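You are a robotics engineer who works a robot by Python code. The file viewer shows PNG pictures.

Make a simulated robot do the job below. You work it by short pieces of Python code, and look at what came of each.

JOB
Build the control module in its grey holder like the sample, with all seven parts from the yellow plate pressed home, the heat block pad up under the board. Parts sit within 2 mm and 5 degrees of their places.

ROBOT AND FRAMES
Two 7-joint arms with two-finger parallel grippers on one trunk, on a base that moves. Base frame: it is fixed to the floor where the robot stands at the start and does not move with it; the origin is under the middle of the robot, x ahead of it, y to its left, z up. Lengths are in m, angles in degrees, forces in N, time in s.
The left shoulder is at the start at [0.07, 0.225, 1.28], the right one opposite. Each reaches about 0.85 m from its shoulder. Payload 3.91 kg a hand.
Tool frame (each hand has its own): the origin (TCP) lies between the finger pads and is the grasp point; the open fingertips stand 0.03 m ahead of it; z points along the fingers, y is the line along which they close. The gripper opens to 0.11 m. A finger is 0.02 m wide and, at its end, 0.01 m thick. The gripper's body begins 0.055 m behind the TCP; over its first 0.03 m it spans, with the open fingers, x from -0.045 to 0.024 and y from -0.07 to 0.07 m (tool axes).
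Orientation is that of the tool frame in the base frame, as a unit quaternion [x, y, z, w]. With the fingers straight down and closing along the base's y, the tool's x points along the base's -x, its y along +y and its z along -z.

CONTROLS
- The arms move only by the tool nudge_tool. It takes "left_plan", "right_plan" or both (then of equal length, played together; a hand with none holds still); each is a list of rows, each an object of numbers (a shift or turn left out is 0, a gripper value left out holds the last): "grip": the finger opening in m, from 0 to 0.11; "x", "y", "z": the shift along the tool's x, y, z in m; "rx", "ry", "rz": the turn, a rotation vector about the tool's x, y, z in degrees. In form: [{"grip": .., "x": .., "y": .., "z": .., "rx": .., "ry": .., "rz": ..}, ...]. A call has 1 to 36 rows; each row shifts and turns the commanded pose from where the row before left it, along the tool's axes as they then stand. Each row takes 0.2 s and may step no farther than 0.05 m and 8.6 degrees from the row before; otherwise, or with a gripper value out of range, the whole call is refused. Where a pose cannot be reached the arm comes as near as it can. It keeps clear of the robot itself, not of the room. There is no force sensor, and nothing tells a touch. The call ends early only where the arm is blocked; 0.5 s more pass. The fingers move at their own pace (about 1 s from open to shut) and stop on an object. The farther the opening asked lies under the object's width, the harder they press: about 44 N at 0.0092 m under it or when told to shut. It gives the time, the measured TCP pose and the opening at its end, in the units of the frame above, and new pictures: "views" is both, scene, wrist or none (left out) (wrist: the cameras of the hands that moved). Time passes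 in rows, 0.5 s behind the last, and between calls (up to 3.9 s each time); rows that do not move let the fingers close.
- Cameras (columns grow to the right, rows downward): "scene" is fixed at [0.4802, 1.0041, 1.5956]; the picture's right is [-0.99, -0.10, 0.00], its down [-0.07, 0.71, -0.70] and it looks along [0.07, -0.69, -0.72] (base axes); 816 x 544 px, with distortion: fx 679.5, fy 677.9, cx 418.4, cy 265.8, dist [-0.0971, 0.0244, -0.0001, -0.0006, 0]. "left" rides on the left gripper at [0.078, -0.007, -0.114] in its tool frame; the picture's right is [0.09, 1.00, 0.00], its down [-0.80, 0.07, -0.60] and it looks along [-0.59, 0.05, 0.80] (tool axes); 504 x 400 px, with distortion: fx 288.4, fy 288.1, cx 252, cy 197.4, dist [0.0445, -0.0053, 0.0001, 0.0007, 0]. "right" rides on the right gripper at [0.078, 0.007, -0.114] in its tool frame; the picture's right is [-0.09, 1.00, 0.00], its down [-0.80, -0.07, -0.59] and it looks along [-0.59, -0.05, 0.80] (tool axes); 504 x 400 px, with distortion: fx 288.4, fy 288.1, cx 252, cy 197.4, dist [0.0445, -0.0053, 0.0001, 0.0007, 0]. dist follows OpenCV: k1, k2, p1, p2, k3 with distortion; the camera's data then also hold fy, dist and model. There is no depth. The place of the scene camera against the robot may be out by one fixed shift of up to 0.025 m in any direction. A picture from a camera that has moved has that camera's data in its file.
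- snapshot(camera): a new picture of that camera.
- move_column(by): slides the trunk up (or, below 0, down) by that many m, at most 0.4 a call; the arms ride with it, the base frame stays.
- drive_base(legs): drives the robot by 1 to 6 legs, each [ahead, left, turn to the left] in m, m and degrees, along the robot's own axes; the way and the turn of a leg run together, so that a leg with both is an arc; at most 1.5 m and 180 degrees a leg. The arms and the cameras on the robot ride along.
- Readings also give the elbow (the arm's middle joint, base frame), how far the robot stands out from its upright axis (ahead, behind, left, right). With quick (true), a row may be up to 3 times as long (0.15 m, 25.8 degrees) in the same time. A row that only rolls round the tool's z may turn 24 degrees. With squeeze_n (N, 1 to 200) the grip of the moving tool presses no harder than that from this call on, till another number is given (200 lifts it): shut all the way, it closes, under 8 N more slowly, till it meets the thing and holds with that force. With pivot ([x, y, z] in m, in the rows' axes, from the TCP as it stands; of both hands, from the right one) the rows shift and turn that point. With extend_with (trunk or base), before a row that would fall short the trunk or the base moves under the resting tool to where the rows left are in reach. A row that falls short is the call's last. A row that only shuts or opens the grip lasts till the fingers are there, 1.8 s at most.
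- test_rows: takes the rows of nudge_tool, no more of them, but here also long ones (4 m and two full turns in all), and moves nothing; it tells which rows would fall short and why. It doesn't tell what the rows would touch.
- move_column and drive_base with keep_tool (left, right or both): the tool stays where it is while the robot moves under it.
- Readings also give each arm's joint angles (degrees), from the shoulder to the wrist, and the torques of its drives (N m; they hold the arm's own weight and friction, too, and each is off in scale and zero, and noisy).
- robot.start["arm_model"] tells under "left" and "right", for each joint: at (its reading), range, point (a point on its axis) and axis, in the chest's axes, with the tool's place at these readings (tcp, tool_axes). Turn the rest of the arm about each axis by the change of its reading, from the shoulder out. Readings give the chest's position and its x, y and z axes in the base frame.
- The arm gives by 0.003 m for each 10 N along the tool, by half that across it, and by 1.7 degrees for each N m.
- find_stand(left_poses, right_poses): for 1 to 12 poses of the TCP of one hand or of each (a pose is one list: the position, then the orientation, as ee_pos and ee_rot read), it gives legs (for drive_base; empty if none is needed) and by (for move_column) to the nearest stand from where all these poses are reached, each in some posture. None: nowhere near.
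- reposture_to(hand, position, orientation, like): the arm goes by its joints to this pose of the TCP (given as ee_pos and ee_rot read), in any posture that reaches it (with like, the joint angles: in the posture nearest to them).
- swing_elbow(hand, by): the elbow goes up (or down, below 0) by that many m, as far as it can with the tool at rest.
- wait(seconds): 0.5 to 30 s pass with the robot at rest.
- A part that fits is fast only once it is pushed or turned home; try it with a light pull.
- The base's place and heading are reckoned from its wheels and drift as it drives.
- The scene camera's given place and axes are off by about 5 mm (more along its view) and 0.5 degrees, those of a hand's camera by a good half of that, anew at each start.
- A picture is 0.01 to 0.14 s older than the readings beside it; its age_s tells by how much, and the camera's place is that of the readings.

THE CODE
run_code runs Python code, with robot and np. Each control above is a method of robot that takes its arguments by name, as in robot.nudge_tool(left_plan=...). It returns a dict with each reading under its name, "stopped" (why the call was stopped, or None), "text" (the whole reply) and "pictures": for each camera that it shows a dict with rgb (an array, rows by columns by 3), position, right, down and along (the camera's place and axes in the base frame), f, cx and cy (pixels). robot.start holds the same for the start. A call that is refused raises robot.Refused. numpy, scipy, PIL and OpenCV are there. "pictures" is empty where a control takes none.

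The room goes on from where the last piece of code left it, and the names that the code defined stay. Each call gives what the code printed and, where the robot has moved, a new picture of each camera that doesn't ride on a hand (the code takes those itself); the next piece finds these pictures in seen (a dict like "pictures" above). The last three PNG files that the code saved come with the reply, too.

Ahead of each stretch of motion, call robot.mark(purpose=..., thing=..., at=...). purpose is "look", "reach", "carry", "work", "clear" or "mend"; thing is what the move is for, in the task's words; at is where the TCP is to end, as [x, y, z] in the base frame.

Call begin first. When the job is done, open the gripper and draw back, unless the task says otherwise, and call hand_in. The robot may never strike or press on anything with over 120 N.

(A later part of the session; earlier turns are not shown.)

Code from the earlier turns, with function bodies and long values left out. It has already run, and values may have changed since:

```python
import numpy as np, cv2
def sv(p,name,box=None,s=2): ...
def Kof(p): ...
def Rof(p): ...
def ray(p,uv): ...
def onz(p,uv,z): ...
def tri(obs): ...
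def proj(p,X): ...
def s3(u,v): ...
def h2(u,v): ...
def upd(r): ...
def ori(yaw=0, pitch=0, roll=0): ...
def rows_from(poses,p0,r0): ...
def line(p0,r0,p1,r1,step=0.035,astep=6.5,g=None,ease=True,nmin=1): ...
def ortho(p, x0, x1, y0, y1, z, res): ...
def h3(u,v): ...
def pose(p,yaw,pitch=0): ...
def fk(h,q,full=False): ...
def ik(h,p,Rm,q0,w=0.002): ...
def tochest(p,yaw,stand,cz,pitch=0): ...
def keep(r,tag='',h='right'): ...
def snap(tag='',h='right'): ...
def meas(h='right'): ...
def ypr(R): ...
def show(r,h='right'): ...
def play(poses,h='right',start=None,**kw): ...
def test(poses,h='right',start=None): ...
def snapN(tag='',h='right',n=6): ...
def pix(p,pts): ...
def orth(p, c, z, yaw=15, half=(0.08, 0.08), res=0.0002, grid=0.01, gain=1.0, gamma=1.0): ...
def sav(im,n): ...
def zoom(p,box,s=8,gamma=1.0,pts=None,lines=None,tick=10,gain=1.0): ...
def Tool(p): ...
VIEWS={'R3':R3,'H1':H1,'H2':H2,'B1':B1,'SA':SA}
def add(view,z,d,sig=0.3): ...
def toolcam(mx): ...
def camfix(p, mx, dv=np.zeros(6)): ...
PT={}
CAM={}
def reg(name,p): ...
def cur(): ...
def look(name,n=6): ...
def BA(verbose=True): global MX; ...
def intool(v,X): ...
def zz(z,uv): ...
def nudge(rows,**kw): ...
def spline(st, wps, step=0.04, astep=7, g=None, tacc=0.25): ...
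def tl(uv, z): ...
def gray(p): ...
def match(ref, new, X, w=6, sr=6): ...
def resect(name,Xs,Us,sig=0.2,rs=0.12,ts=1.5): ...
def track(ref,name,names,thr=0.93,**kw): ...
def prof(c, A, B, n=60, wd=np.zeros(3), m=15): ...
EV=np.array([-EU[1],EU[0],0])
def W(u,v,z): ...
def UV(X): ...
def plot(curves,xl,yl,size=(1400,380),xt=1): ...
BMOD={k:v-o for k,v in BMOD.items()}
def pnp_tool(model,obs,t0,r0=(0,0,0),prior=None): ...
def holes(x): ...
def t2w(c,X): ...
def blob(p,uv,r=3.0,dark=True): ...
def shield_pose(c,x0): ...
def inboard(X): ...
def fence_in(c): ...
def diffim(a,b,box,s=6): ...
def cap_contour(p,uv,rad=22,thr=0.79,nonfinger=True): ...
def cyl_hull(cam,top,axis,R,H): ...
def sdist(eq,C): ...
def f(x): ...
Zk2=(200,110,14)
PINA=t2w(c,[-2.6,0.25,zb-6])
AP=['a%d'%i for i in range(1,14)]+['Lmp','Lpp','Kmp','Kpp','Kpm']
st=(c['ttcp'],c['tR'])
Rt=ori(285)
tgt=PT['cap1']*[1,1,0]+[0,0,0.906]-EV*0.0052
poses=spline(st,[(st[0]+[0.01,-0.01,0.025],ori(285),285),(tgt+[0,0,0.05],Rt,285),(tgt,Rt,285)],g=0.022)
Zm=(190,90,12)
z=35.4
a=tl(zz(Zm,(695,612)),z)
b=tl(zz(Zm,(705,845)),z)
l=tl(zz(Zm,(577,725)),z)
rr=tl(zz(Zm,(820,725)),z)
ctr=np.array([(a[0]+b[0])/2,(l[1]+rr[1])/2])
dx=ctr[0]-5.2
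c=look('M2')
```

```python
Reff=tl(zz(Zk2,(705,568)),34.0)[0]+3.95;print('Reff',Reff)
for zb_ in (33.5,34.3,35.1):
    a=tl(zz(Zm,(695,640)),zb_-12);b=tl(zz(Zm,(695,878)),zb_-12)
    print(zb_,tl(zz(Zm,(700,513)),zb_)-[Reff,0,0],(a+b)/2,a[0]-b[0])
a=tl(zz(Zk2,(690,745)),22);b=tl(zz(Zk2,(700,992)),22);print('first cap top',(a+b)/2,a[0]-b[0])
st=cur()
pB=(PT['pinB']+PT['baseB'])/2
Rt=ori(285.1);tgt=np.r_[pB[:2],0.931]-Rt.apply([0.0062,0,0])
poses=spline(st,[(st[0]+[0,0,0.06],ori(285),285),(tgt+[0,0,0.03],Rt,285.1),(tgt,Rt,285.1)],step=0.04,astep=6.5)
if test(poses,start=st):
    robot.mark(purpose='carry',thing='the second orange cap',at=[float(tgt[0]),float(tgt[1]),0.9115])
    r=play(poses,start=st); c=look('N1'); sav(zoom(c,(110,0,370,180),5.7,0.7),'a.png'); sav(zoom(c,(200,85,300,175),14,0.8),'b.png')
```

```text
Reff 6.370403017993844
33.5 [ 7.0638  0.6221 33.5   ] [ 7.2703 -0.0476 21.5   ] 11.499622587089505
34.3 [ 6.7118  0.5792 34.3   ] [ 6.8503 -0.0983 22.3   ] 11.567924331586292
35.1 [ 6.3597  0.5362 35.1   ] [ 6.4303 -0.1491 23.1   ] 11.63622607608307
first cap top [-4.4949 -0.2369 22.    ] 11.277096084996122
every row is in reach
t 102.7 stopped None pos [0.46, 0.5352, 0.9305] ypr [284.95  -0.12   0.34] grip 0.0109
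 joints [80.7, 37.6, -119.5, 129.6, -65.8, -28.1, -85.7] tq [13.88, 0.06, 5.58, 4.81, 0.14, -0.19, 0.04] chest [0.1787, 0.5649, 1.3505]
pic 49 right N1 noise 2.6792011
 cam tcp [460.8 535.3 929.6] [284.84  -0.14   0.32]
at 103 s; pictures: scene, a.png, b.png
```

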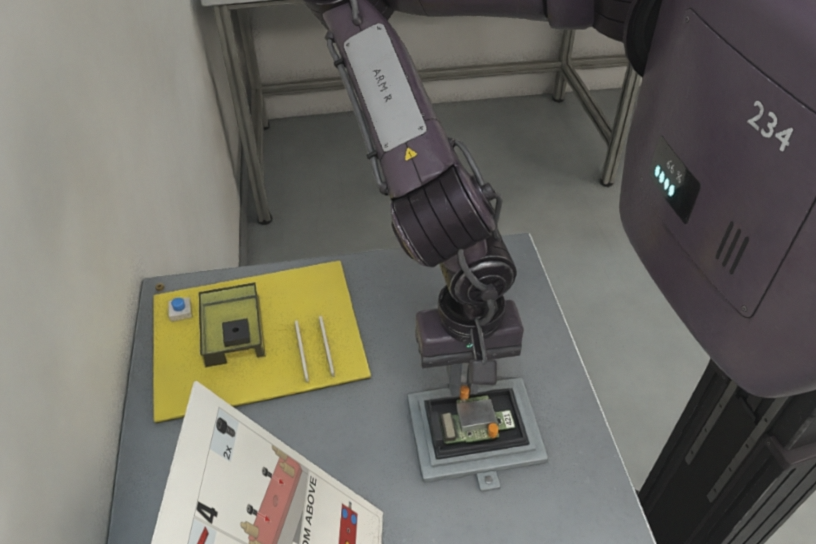

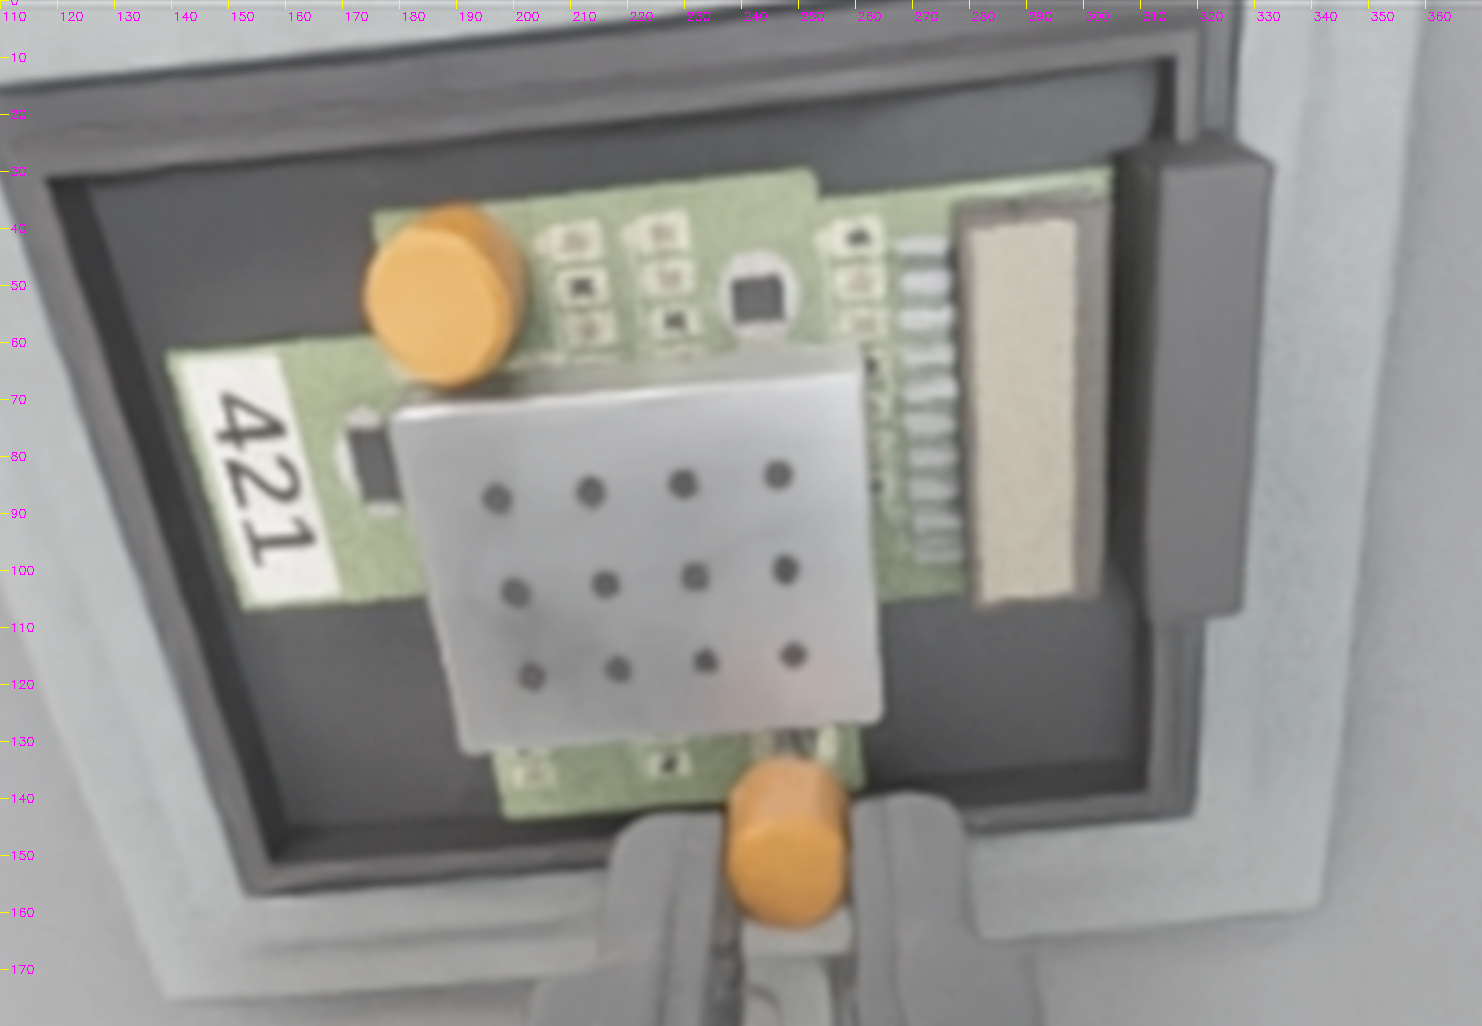

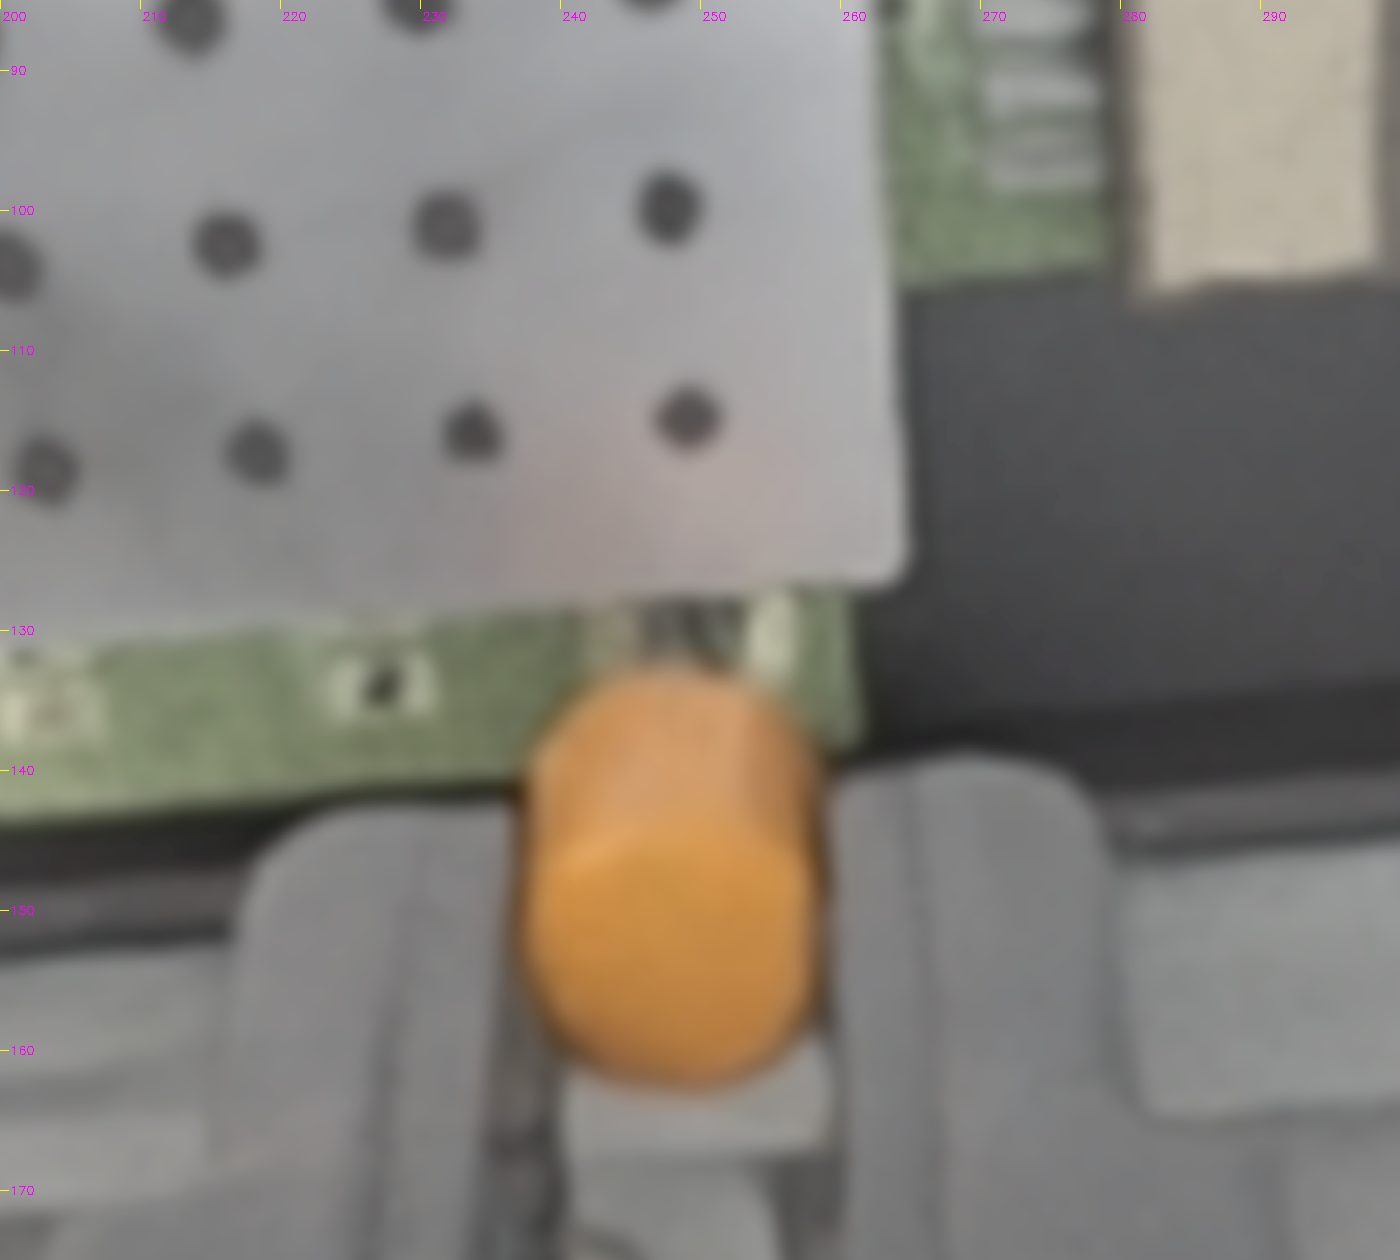

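```python
Zn=(110,0,5.7);Zn2=(200,85,14)
man=dict(Lmp=(45,179),Lpp=(1175,56),Lmm=(268,864),Lpm=(1149,792),Kmp=(1163,168),Kpp=(1275,163),Kpm=(1244,612))
c=resect('N1',[PT[k] for k in man],[zz(Zn,v) for v in man.values()],sig=0.4)
print('housing based',intool(c,PT['pinB'])*1e3,intool(c,PT['baseB'])*1e3,'A',intool(c,PT['baseA'])*1e3)
zb=intool(c,W(13,-23.5,877.2))[2]*1e3
ob={k:zz(Zn,v) for k,v in dict(bpp=(373,212),bpm=(815,168),bmp=(505,821),bmm=(865,783),lab2=(167,353),lab1=(246,610),c1=(757,298),cpm=(1076,220),cpp=(969,226),cmp=(978,602),cmm=(1073,596)).items()}
xb2=pnp_tool(BMOD,ob,(30,-13,zb),(0,0,90),prior=[20,20,0.7,1,1,10]);print('holes',holes(xb2))
print('ring right edge',tl(zz(Zn2,(797,630)),zb),'ring left',tl(zz(Zn2,(578,635)),zb),'pin',tl(zz(Zn2,(680,630)),zb-1))
print('shield edge',tl(zz(Zn2,(650,597)),zb-10.2),'board edge',tl(zz(Zn2,(400,797)),zb),tl(zz(Zn2,(866,742)),zb))
a=tl(zz(Zn,(432,227)),zb-11.6);b=tl(zz(Zn,(445,388)),zb-11.6);l=tl(zz(Zn,(364,300)),zb-11.6);rr=tl(zz(Zn,(512,310)),zb-11.6);print('cap A top',(a+b)/2,(l+rr)/2)
print('held cap',tl(zz(Zn2,(675,665)),34.3)-[Reff,0,0],(tl(zz(Zn2,(670,822)),22.3)+tl(zz(Zn2,(680,1097)),22.3))/2)
```

```text
N1 tcp [459.55 535.37 930.65] [284.87  -0.14   0.32] n 7 rms 0.37
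housing based [ 5.5789  0.0095 47.577 ] [ 5.6669  0.0674 56.4152] A [ 52.87   -25.4329  56.3917]
 in tool [ 29.41 -12.38  53.8   -0.56   0.45  90.14] sd [0.14 0.11 0.44 0.61 0.64 0.16] rms 0.42
holes [array([ 52.669 , -25.4096,  53.9767]), array([ 6.1444,  0.656 , 53.6204])]
ring right edge [ 5.9688  4.9573 53.4658] ring left [ 6.5753 -4.5996 53.4658] pin [ 6.8463 -0.0826 52.4658]
shield edge [12.3207 -0.6905 43.2658] board edge [ -0.3861 -13.4075  53.4658] [ 0.446   7.6079 53.4658]
cap A top [ 52.466  -25.6399  41.8658] [ 52.823  -25.6012  41.8658]
held cap [ 6.8616  0.5284 34.3   ] [ 6.672   0.0458 22.3   ]
at 103 s; pictures: none, as the robot has not moved
```

```python
PINB=t2w(c,[5.8,0.15,zb-6])
NP=[]
for i,(uv,z) in enumerate([((815,168),877.2),((167,353),877.2),((246,610),877.2),((505,821),877.2),((757,298),878),((858,236),877.7),((583,287),877.7),((675,321),877.7),((1076,220),886.3),((969,226),886.3),((978,602),886.3),((1073,596),886.3),
      ((497,498),887.4),((778,475),887.4),((531,676),887.4),((793,655),887.4),((604,584),887.4),((695,577),887.4)]):
    PT['n%d'%i]=onz(c,zz(Zn,uv),z*1e-3);NP.append('n%d'%i)
NP+=['Lmp','Lmm','Lpm','Kmp','Kpp','Kpm']
CB=np.array([6.7,0.15,0])
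r=nudge([dict(x=-0.6,z=2,rx=0.15),dict(x=-0.35,z=4.5,rx=0.1),dict(z=2.7)])
c=look('N2'); c=track('N1','N2',NP,thr=0.88,sr=8,w=5); d=intool(c,PINB)*1e3-CB; print('offset',d)
if np.abs(d[:2]).max()>0.45:
    r=nudge([dict(x=d[0]*0.9,y=d[1]*0.9,z=0.6),{}])
    c=look('N3'); c=track('N1','N3',NP,thr=0.88,sr=8,w=5); d=intool(c,PINB)*1e3-CB; print('offset',d); last='N3'
else: last='N2'
sav(zoom(c,(200,85,300,175),14,0.8),'b.png')
```

```text
t 103.6 stopped None pos [0.4612, 0.5347, 0.9218] ypr [284.95  -0.12   0.34] grip 0.0109
 joints [79.6, 37.6, -120.3, 128.1, -64.4, -29.1, -87.5] tq [14.19, 0.61, 5.42, 5.29, 0.13, -0.16, 0.03] chest [0.1786, 0.5651, 1.3505]
pic 50 right N2 noise 3.3804464
 cam tcp [459.9 534.  919.9] [284.89  -0.21   0.26]
 N2 tcp [460.43 535.17 921.22] [284.91   0.01   0.28] n 24 rms 0.16
offset [-0.3602 -0.7175 38.0183]
t 104.4 stopped None pos [0.461, 0.5335, 0.9211] ypr [284.95  -0.12   0.34] grip 0.0109
 joints [79.5, 37.7, -120.4, 128.2, -64.2, -29.2, -87.6] tq [13.88, -0.02, 5.38, 4.62, -0.11, -0.14, 0.1] chest [0.1785, 0.5651, 1.3505]
pic 51 right N3 noise 3.2422283
 cam tcp [460.6 534.  920.1] [284.96  -0.18   0.3 ]
 N3 tcp [460.33 534.12 920.87] [284.86  -0.08   0.3 ] n 24 rms 0.19
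offset [ 0.573  -0.3767 37.6771]
at 104 s; pictures: scene, b.png
```

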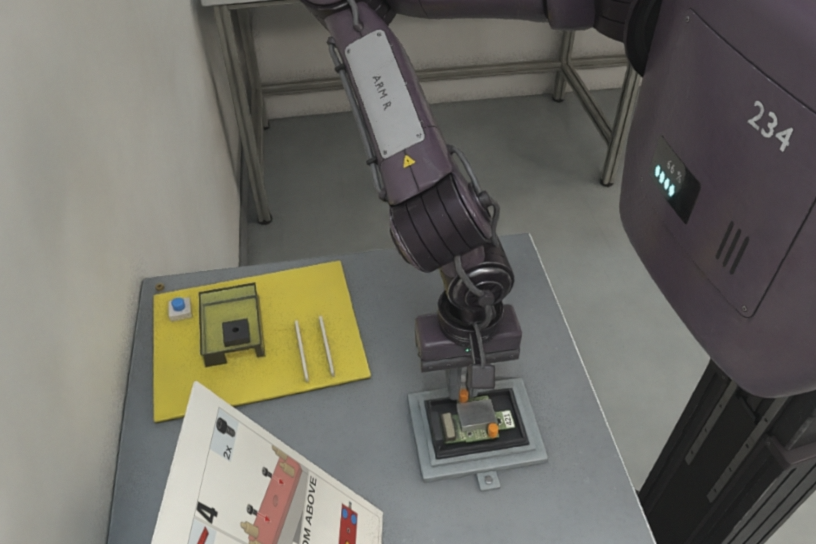

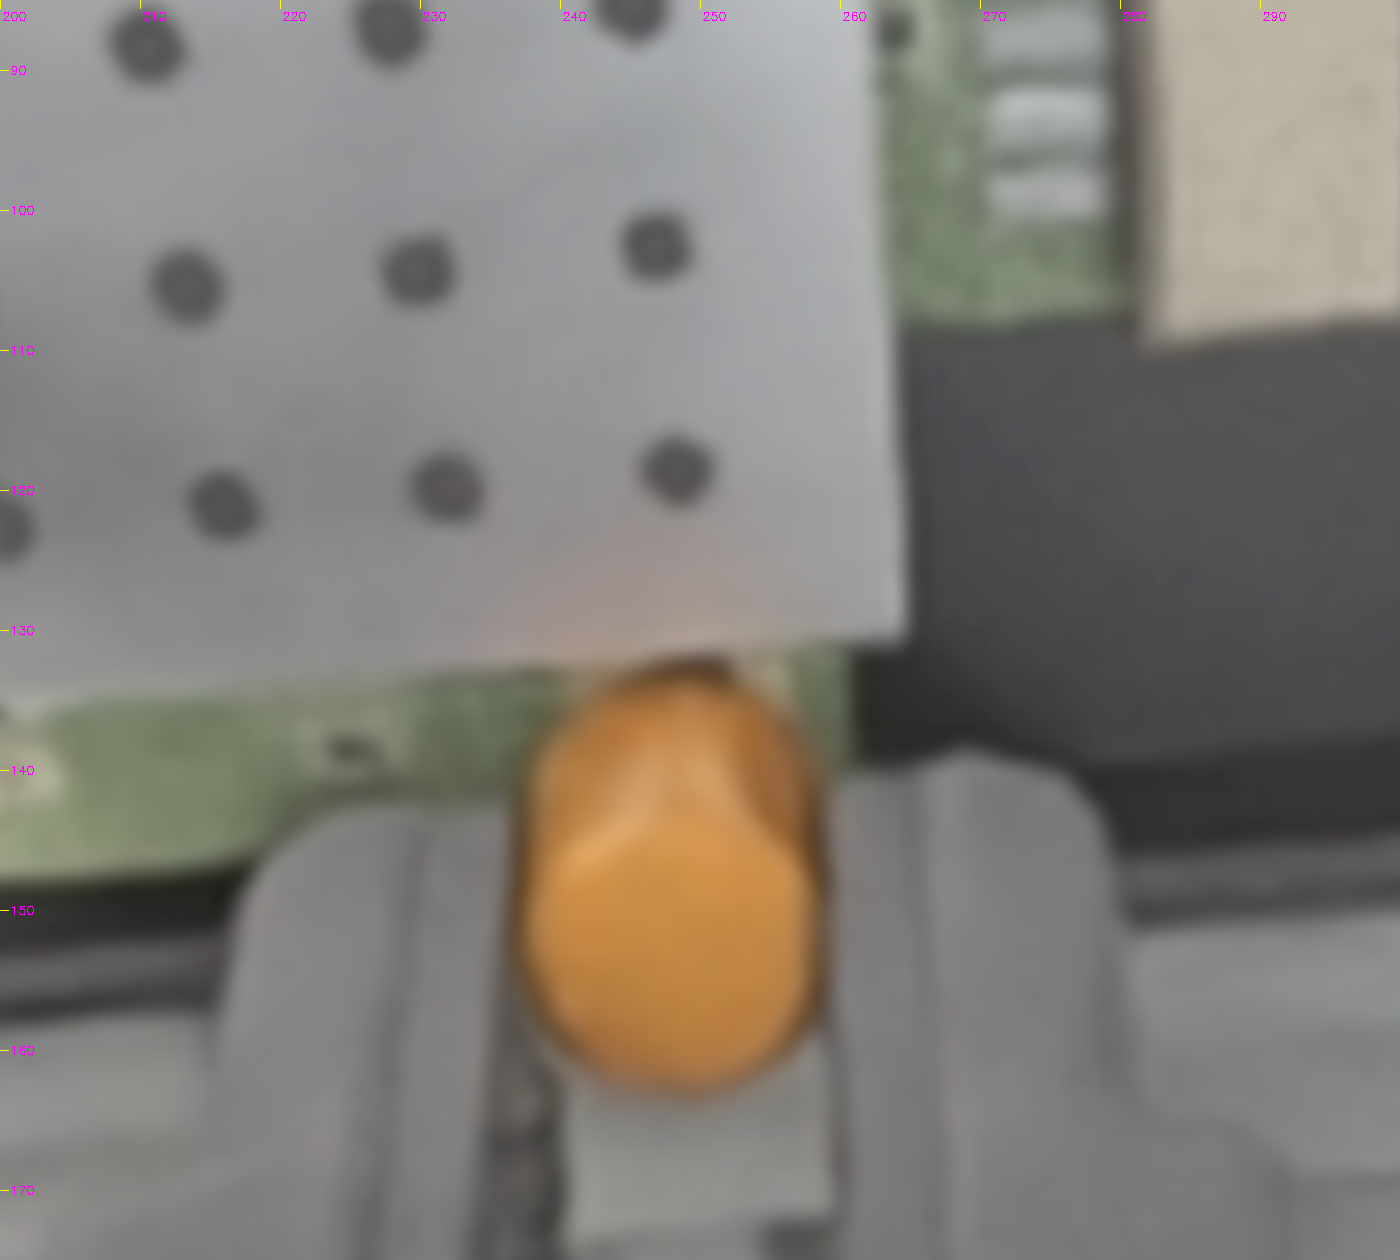

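```python
robot.mark(purpose='work',thing='the second orange cap',at=[0.460,0.5345,0.9115])
r=nudge([dict(x=0.35,y=-0.3,z=0.8),dict(z=1.7),dict(z=2.2),dict(z=2.3)])
c=look('N4'); c=track('N3','N4',NP,thr=0.88,sr=8,w=5); d=intool(c,PINB)*1e3-CB; print('offset',d)
sav(zoom(c,(200,85,300,175),14,0.8),'b.png')
```

```text
t 105.6 stopped None pos [0.4609, 0.5339, 0.9149] ypr [284.95  -0.12   0.34] grip 0.0109
 joints [78.6, 37.5, -120.8, 127.1, -63.3, -29.8, -88.6] tq [14.95, 0.53, 5.43, 4.88, 0.15, -0.03, 0.02] chest [0.1786, 0.5651, 1.3505]
pic 52 right N4 noise 1.5355392
 cam tcp [460.9 533.6 913.9] [284.93  -0.17   0.22]
 N4 tcp [459.31 535.29 914.07] [285.01  -0.05   0.21] n 24 rms 0.24
offset [-0.7952  0.4163 30.873 ]
at 106 s; pictures: scene, b.png
```

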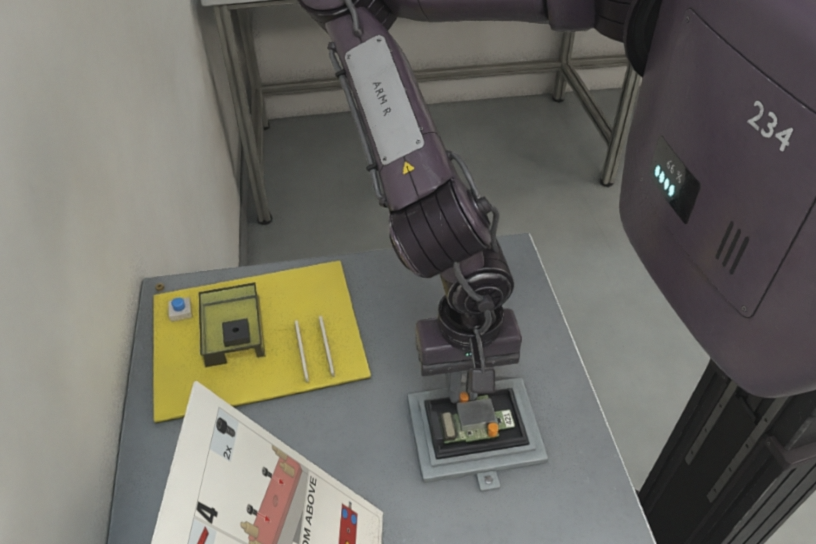

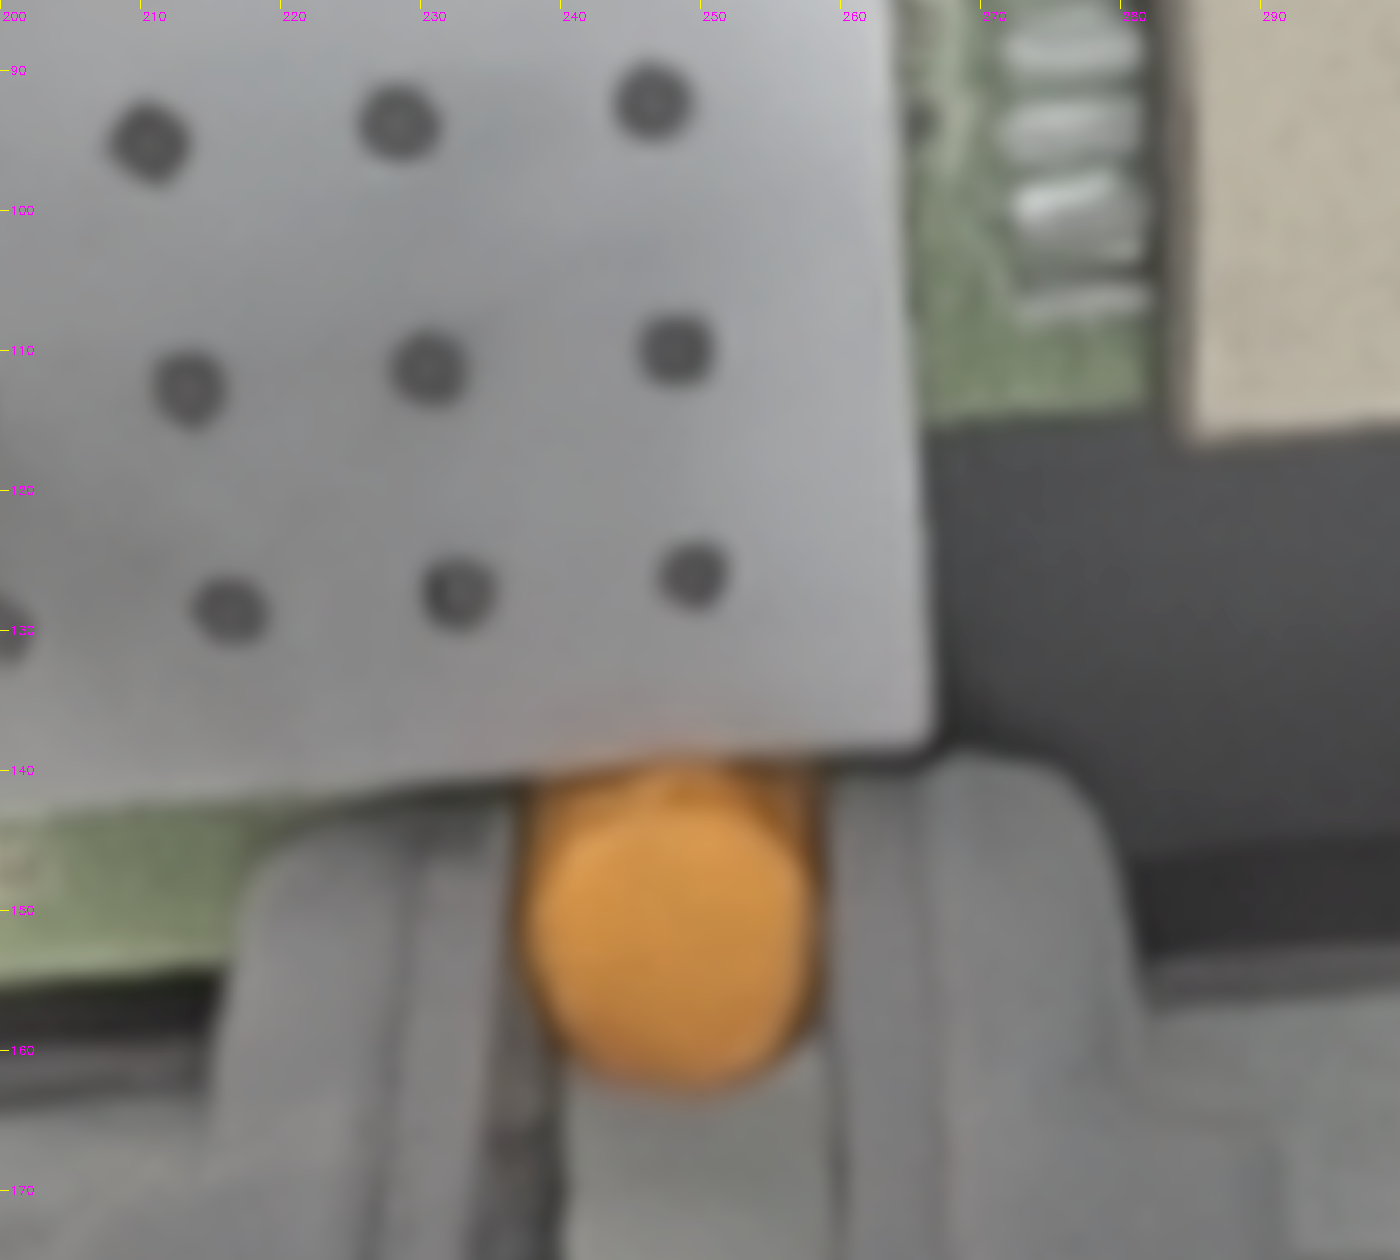

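```python
r=nudge([dict(z=2.5),dict(z=2.6),dict(z=2.6),dict(z=2.5),{}])
c=look('N5'); c=track('N4','N5',NP,thr=0.88,sr=8,w=5); d=intool(c,PINB)*1e3-CB; print('offset',d)
zc=CAM['N4']['ttcp'][2]*1e3-10.2; up=c['ttcp'][2]*1e3-zc+2.3; print('up',up)
r=nudge([dict(z=-up*0.4),dict(z=-up*0.35),dict(z=-up*0.25),{}])
c=look('N6'); c=track('N5','N6',NP,thr=0.88,sr=8,w=5); print('offset',intool(c,PINB)*1e3-CB)
sav(diffim(CAM['N5'],c,(100,0,380,200),5.3),'b.png')
```

```text
t 106.6 stopped None pos [0.4601, 0.5343, 0.9115] ypr [285.12  -0.42   0.55] grip 0.0109
 joints [78.2, 37.6, -120.9, 126.6, -62.6, -30.2, -89.5] tq [9.12, 0.17, 1.99, 0.65, 1.28, 0.02, 0.04] chest [0.1768, 0.5634, 1.3499]
pic 53 right N5 noise 1.9505371
 cam tcp [459.  534.6 911.8] [285.11  -0.38   0.5 ]
 N5 tcp [459.72 535.07 911.98] [285.07  -0.36   0.47] n 24 rms 0.15
offset [-0.6319 -0.04   28.8238]
up 10.416772799473666
t 107.5 stopped None pos [0.4606, 0.5333, 0.9144] ypr [284.96  -0.44   0.38] grip 0.0109
 joints [78.4, 37.7, -120.8, 127.2, -63.1, -30.1, -88.9] tq [14.75, 0.3, 5.07, 5.67, -0.77, -0.15, 0.1] chest [0.1783, 0.5666, 1.3491]
pic 54 right N6 noise 3.2625372
 cam tcp [459.9 533.4 913.9] [285.02  -0.23   0.3 ]
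 N6 tcp [460.3  534.76 912.6 ] [284.91  -0.44   0.16] n 24 rms 0.14
offset [-0.2258 -0.3924 29.4441]
at 108 s; pictures: scene, b.png
```

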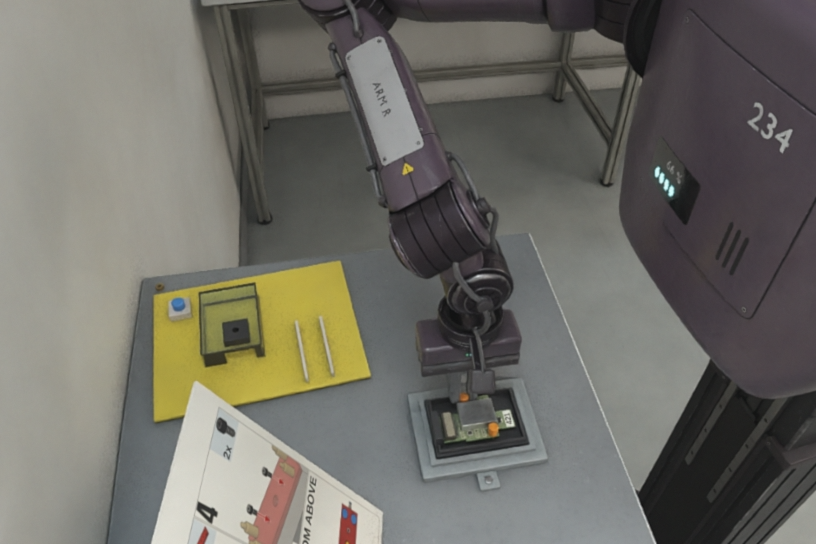

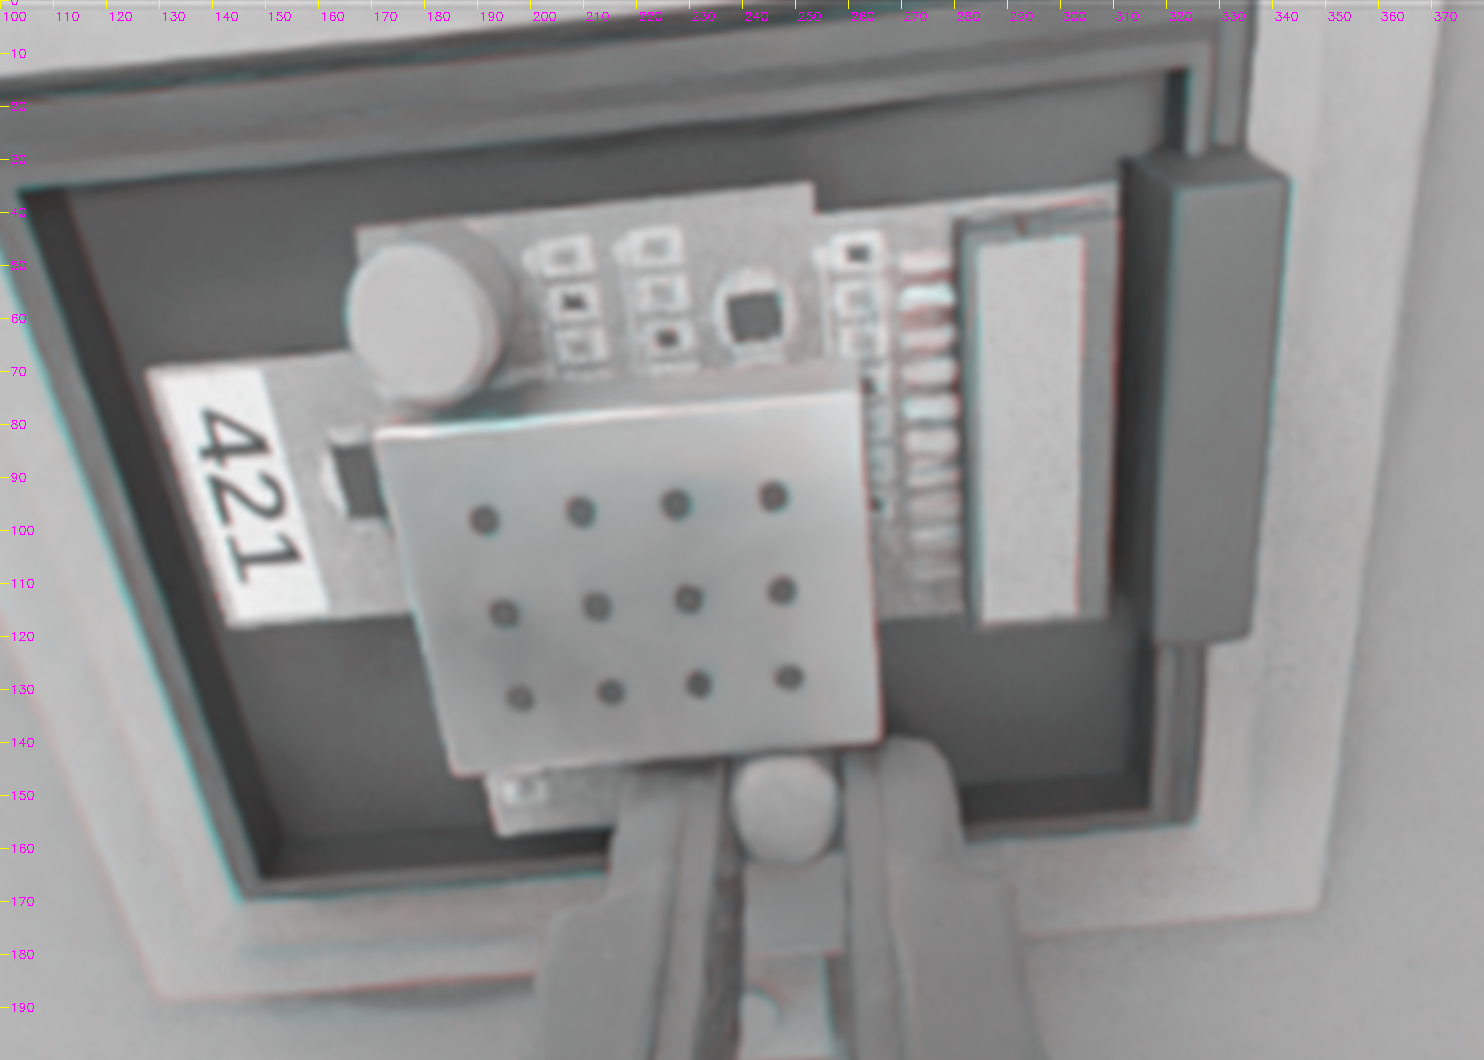

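```python
def track2(ref,name,names,rs=2.0,ts=5,thr=0.88):
    Xs=[];Us=[]
    for n in names:
        uv,q=match(CAM[ref],CAM[name],PT[n],w=5,sr=8)
        if uv is not None and q>thr: Xs.append(PT[n]);Us.append(uv)
    return resect(name,Xs,Us,rs=rs,ts=ts,sig=0.12)
reg('N5f',VIEWS['N5']);reg('N6f',VIEWS['N6'])
c5_=track2('N5','N5f',NP);print(intool(c5_,PINB)*1e3)
c6_=track2('N5','N6f',NP);print(intool(c6_,PINB)*1e3)
for n,(uv,z) in dict(o1=((157,998),859),o2=((1320,910),859)).items(): PT[n]=onz(CAM['N5'],zz((100,0,5.3),uv),z*1e-3)
for n in ('o1','o2','Lmm','n14','n15'): print(n,match(CAM['N5'],CAM['N6'],PT[n],w=6,sr=8)[0]-np.array(pix(CAM['N5'],PT[n])))
```

```text
N5f tcp [459.69 535.03 912.01] [285.08  -0.38   0.49] n 24 rms 0.01
[ 6.0914  0.1417 28.852 ]
 N6f tcp [460.67 534.51 912.64] [284.89  -0.57   0.05] n 24 rms 0.13
[ 6.7432 -0.4756 29.5029]
o1 [ 0.8679 -1.0654]
o2 [ 0.0043 -0.7054]
Lmm [ 0.8155 -0.3206]
n14 [-0.0497 -0.0409]
n15 [-0.1412 -0.045 ]
at 108 s; pictures: none, as the robot has not moved
```

```python
for n in NP+['Lpp','o1','o2']:
    uv,q=match(CAM['N5'],CAM['N6'],PT[n],w=5,sr=8);u0,_=match(CAM['N5'],CAM['N5'],PT[n],w=5,sr=8)
    if uv is not None and u0 is not None: print(n,np.round(UV(PT[n]),0),np.round(uv-u0,2),round(q,3))
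reg('N6b',VIEWS['N6']);reg('N6h',VIEWS['N6'])
cb=track2('N5','N6b',NP[:18]);print(intool(cb,PINB)*1e3)
ch=track2('N5','N6h',NP[18:]+['Lpp']);print(intool(ch,PINB)*1e3)
```

```text
n0 [ 20.  29. 877.] [-0.14  0.04] 0.998
n1 [-41.  20. 877.] [0.29 0.04] 0.999
n2 [-41.  -4. 877.] [ 0.2  -0.03] 0.999
n3 [-19. -29. 877.] [0.27 0.  ] 0.998
n4 [ 14.  20. 878.] [-0.16 -0.02] 0.987
n5 [ 24.  24. 878.] [-0.25 -0.  ] 0.992
n6 [ -1.  22. 878.] [-0.05  0.01] 0.991
n7 [  6.  19. 878.] [-0.09 -0.05] 0.98
n8 [ 42.  24. 886.] [-0.88 -0.27] 0.986
n9 [ 33.  25. 886.] [-0.28 -0.08] 0.989
n10 [ 33.  -7. 886.] [-0.08 -0.23] 0.996
n11 [ 42.  -7. 886.] [-0.56 -0.02] 0.998
n12 [-11.   7. 887.] [-0.3  -0.12] 0.989
n13 [ 15.   7. 887.] [-0.39 -0.16] 0.993
n14 [-11. -10. 887.] [-0.05 -0.04] 0.993
n15 [ 15. -10. 887.] [-0.14 -0.04] 0.994
n16 [ -3.  -1. 887.] [-0.23 -0.06] 0.995
n17 [  6.  -2. 887.] [-0.21 -0.19] 0.996
Lmp [-48.  34. 874.] [0.78 0.54] 0.992
Lmm [-48. -34. 874.] [ 0.65 -0.26] 0.971
Lpm [ 52. -34. 874.] [-0.05 -0.2 ] 0.986
Kmp [ 49.  28. 889.] [-0.87 -0.2 ] 0.994
Kpp [ 57.  28. 889.] [-0.6  -0.48] 0.996
Kpm [ 57.  -9. 889.] [-0.04 -0.1 ] 0.998
o1 [-73. -58. 859.] [ 0.82 -1.09] 0.971
o2 [ 77. -59. 859.] [-0.   -0.71] 0.99
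 N6b tcp [460.51 534.1  912.61] [284.96  -0.7    0.13] n 18 rms 0.12
[ 7.0322 -0.2469 29.4947]
 N6h tcp [460.82 534.8  912.62] [284.84  -0.47  -0.01] n 6 rms 0.12
[ 6.5569 -0.6702 29.4758]
at 108 s; pictures: none, as the robot has not moved
```

```python
print(list(CAM.keys()))
print(cur())
```

```text
['B1', 'H1', 'H2', 'R3', 'SA', 'B2', 'B3', 'H3', 'H4', 'H5', 'H6', 'H7', 'H8', 'H9', 'H10', 'D1', 'D2', 'D3', 'E1', 'E2', 'E3', 'E4', 'E5', 'F1', 'F2', 'G1', 'G2', 'G3', 'G4', 'G5', 'G5h', 'G6', 'G6h', 'G7', 'G7h', 'G7o', 'G8', 'G8b', 'J1', 'J2', 'K1', 'K2', 'K3', 'K4', 'K5', 'K6', 'K7', 'K8', 'K8o', 'M1', 'M2', 'N1', 'N2', 'N3', 'N4', 'N5', 'N6', 'N5f', 'N6f', 'N6b', 'N6h']
(array([0.4602, 0.5334, 0.914 ]), Rotation.from_matrix(array([[-0.2591,  0.9658,  0.004 ],
                            [ 0.9658,  0.2591,  0.0052],
                            [ 0.004 ,  0.0052, -1.    ]])))
at 108 s; pictures: none, as the robot has not moved
```

```python
look('N7')
sv(CAM['N7'],'a.png',s=2)
S=snapN(h='scene')
sv(S,'b.png',s=2)
print(meas())
```

```text
pic 55 right N7 noise 5.4635253
 cam tcp [459.9 533.4 913.9] [285.02  -0.23   0.3 ]
(array([0.4606, 0.5333, 0.9144]), Rotation.from_matrix(array([[-0.2581,  0.9661,  0.0045],
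                            [ 0.9661,  0.258 ,  0.0092],
                            [ 0.0077,  0.0067, -0.9999]])))
at 108 s; pictures: a.png, b.png
```

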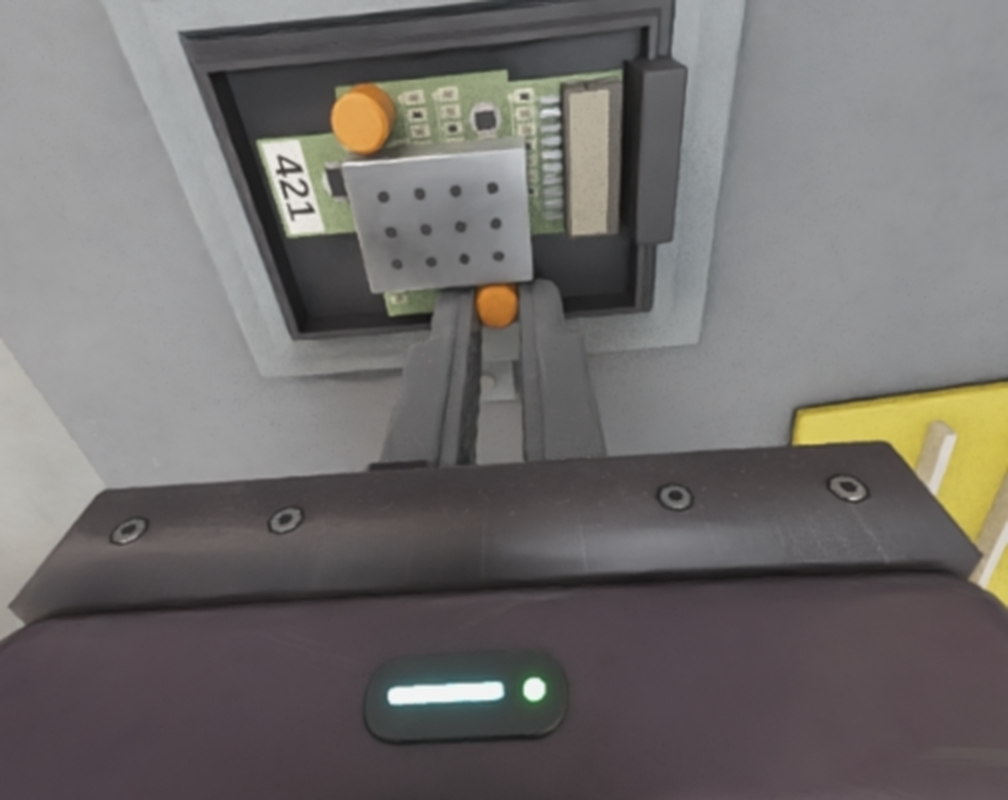

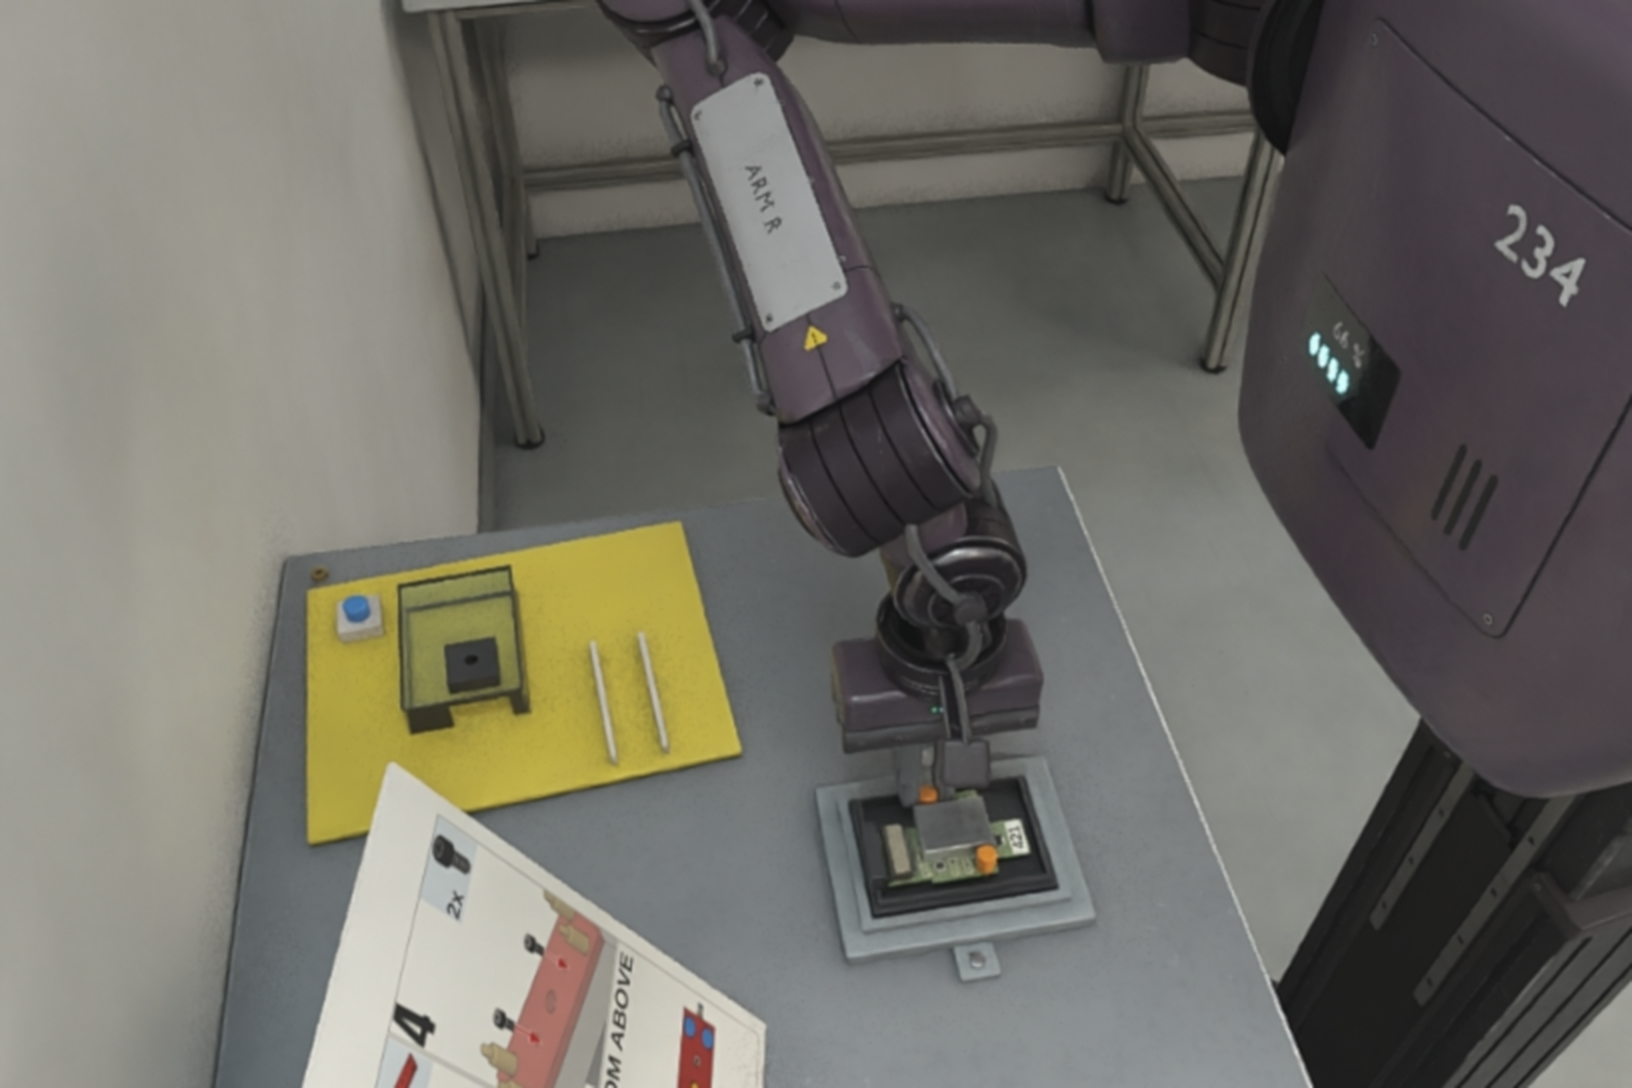

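```python
robot.mark(purpose='work',thing='cap (light pull)',at=[0.460,0.534,0.916])
nudge([dict(z=-2.0)])
look('N8')
import cv2
def flow(a,b,uvs,w=7):
    A=cv2.cvtColor(CAM[a]['rgb'],cv2.COLOR_RGB2GRAY);B=cv2.cvtColor(CAM[b]['rgb'],cv2.COLOR_RGB2GRAY)
    p=np.array(list(uvs.values()),'f4').reshape(-1,1,2)
    q,st,er=cv2.calcOpticalFlowPyrLK(A,B,p,None,winSize=(2*w+1,2*w+1),maxLevel=1,criteria=(3,50,0.001))
    for n,d in zip(uvs,(q-p).reshape(-1,2)): print('  %8s'%n,np.round(d,2))
F={'capB':(248,153),'hole_near':(249,128),'hole_far':(192,98),'capA':(181,59),'Lmm':(147,168),'Lpm':(324,154),'Kpp':(340,32),'Omm_out':(131,187),'Opm_out':(349,171),'plate':(399,206),'421':(146,93)}
for a in ['N5','N7']:
    print(a,'->N8');flow(a,'N8',F)
```

```text
t 108.2 stopped None pos [0.4613, 0.5346, 0.916] ypr [284.95  -0.12   0.34] grip 0.0109
 joints [78.7, 37.5, -120.5, 127.5, -63.8, -29.7, -88.1] tq [15.08, 0.33, 5.89, 5.73, -0.11, -0.01, 0.08] chest [0.1781, 0.5661, 1.3494]
pic 56 right N8 noise 3.674407
 cam tcp [458.8 533.2 915.9] [285.05  -0.11   0.26]
N5 ->N8
      capB [0.03 0.67]
  hole_near [-0.26 -0.22]
  hole_far [-0.33 -0.42]
      capA [1.24 2.16]
       Lmm [ 1.73 -0.43]
       Lpm [-0.45 -0.06]
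       Kpp [-0.65 -0.73]
   Omm_out [ 3.63 -3.27]
   Opm_out [ 0.   -2.82]
     plate [-0.94 -3.32]
       421 [ 0.37 -0.13]
N7 ->N8
      capB [0.36 0.78]
  hole_near [-0.1  -0.13]
  hole_far [-0.   -0.33]
      capA [-1.67 -0.54]
       Lmm [ 0.8  -0.04]
       Lpm [-0.65  0.15]
       Kpp [-0.41 -0.42]
   Omm_out [ 3.11 -1.73]
   Opm_out [-0.08 -2.18]
     plate [-1.53 -2.63]
       421 [ 0.12 -0.17]
at 108 s; pictures: scene
```

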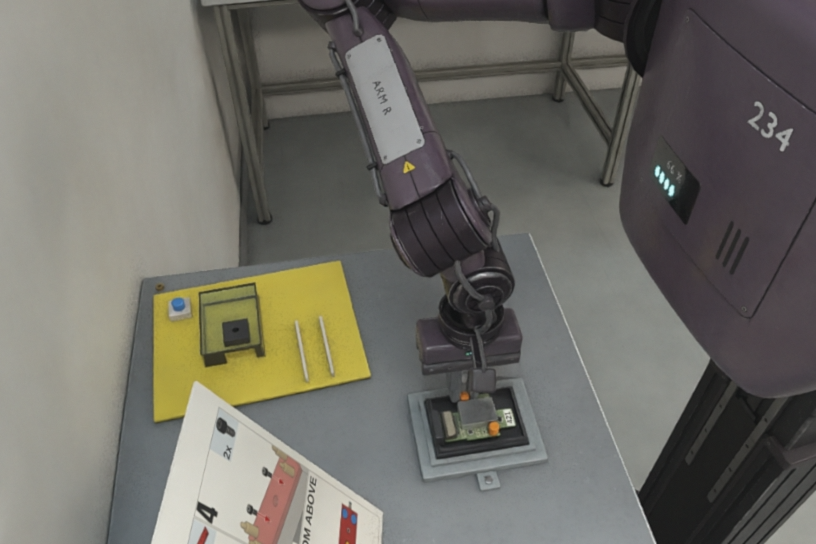

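```python
robot.mark(purpose='work',thing='cap (press home, housing back in holder)',at=[0.460,0.534,0.912])
nudge([dict(z=3),dict(z=3),dict(z=3),dict(z=2),dict(z=0)])
look('N9')
print('N5->N9');flow('N5','N9',F)
print('N6f' in CAM and 'ok')
sav(np.hstack([zoom(CAM['N5'],(150,60,350,200),s=4),zoom(CAM['N9'],(150,60,350,200),s=4)]),'a.png')
```

```text
t 109.2 stopped None pos [0.4613, 0.5348, 0.9118] ypr [285.12  -0.42   0.55] grip 0.0109
 joints [78.1, 37.8, -120.8, 126.7, -62.6, -30.3, -89.6] tq [10.6, 0.58, 2.39, 1.73, 0.45, -0.01, 0.04] chest [0.1762, 0.5643, 1.3501]
pic 57 right N9 noise 2.000644
 cam tcp [459.7 534.7 911.9] [284.97  -0.41   0.36]
N5->N9
      capB [-0.08  0.3 ]
  hole_near [-0.11  0.02]
  hole_far [-0.26  0.25]
      capA [1.21 2.24]
       Lmm [0.34 0.33]
       Lpm [0.11 0.31]
       Kpp [-0.25 -0.24]
   Omm_out [0.21 0.27]
   Opm_out [0.33 0.63]
     plate [0.39 0.54]
       421 [-0.04  0.33]
ok
at 109 s; pictures: scene, a.png
```

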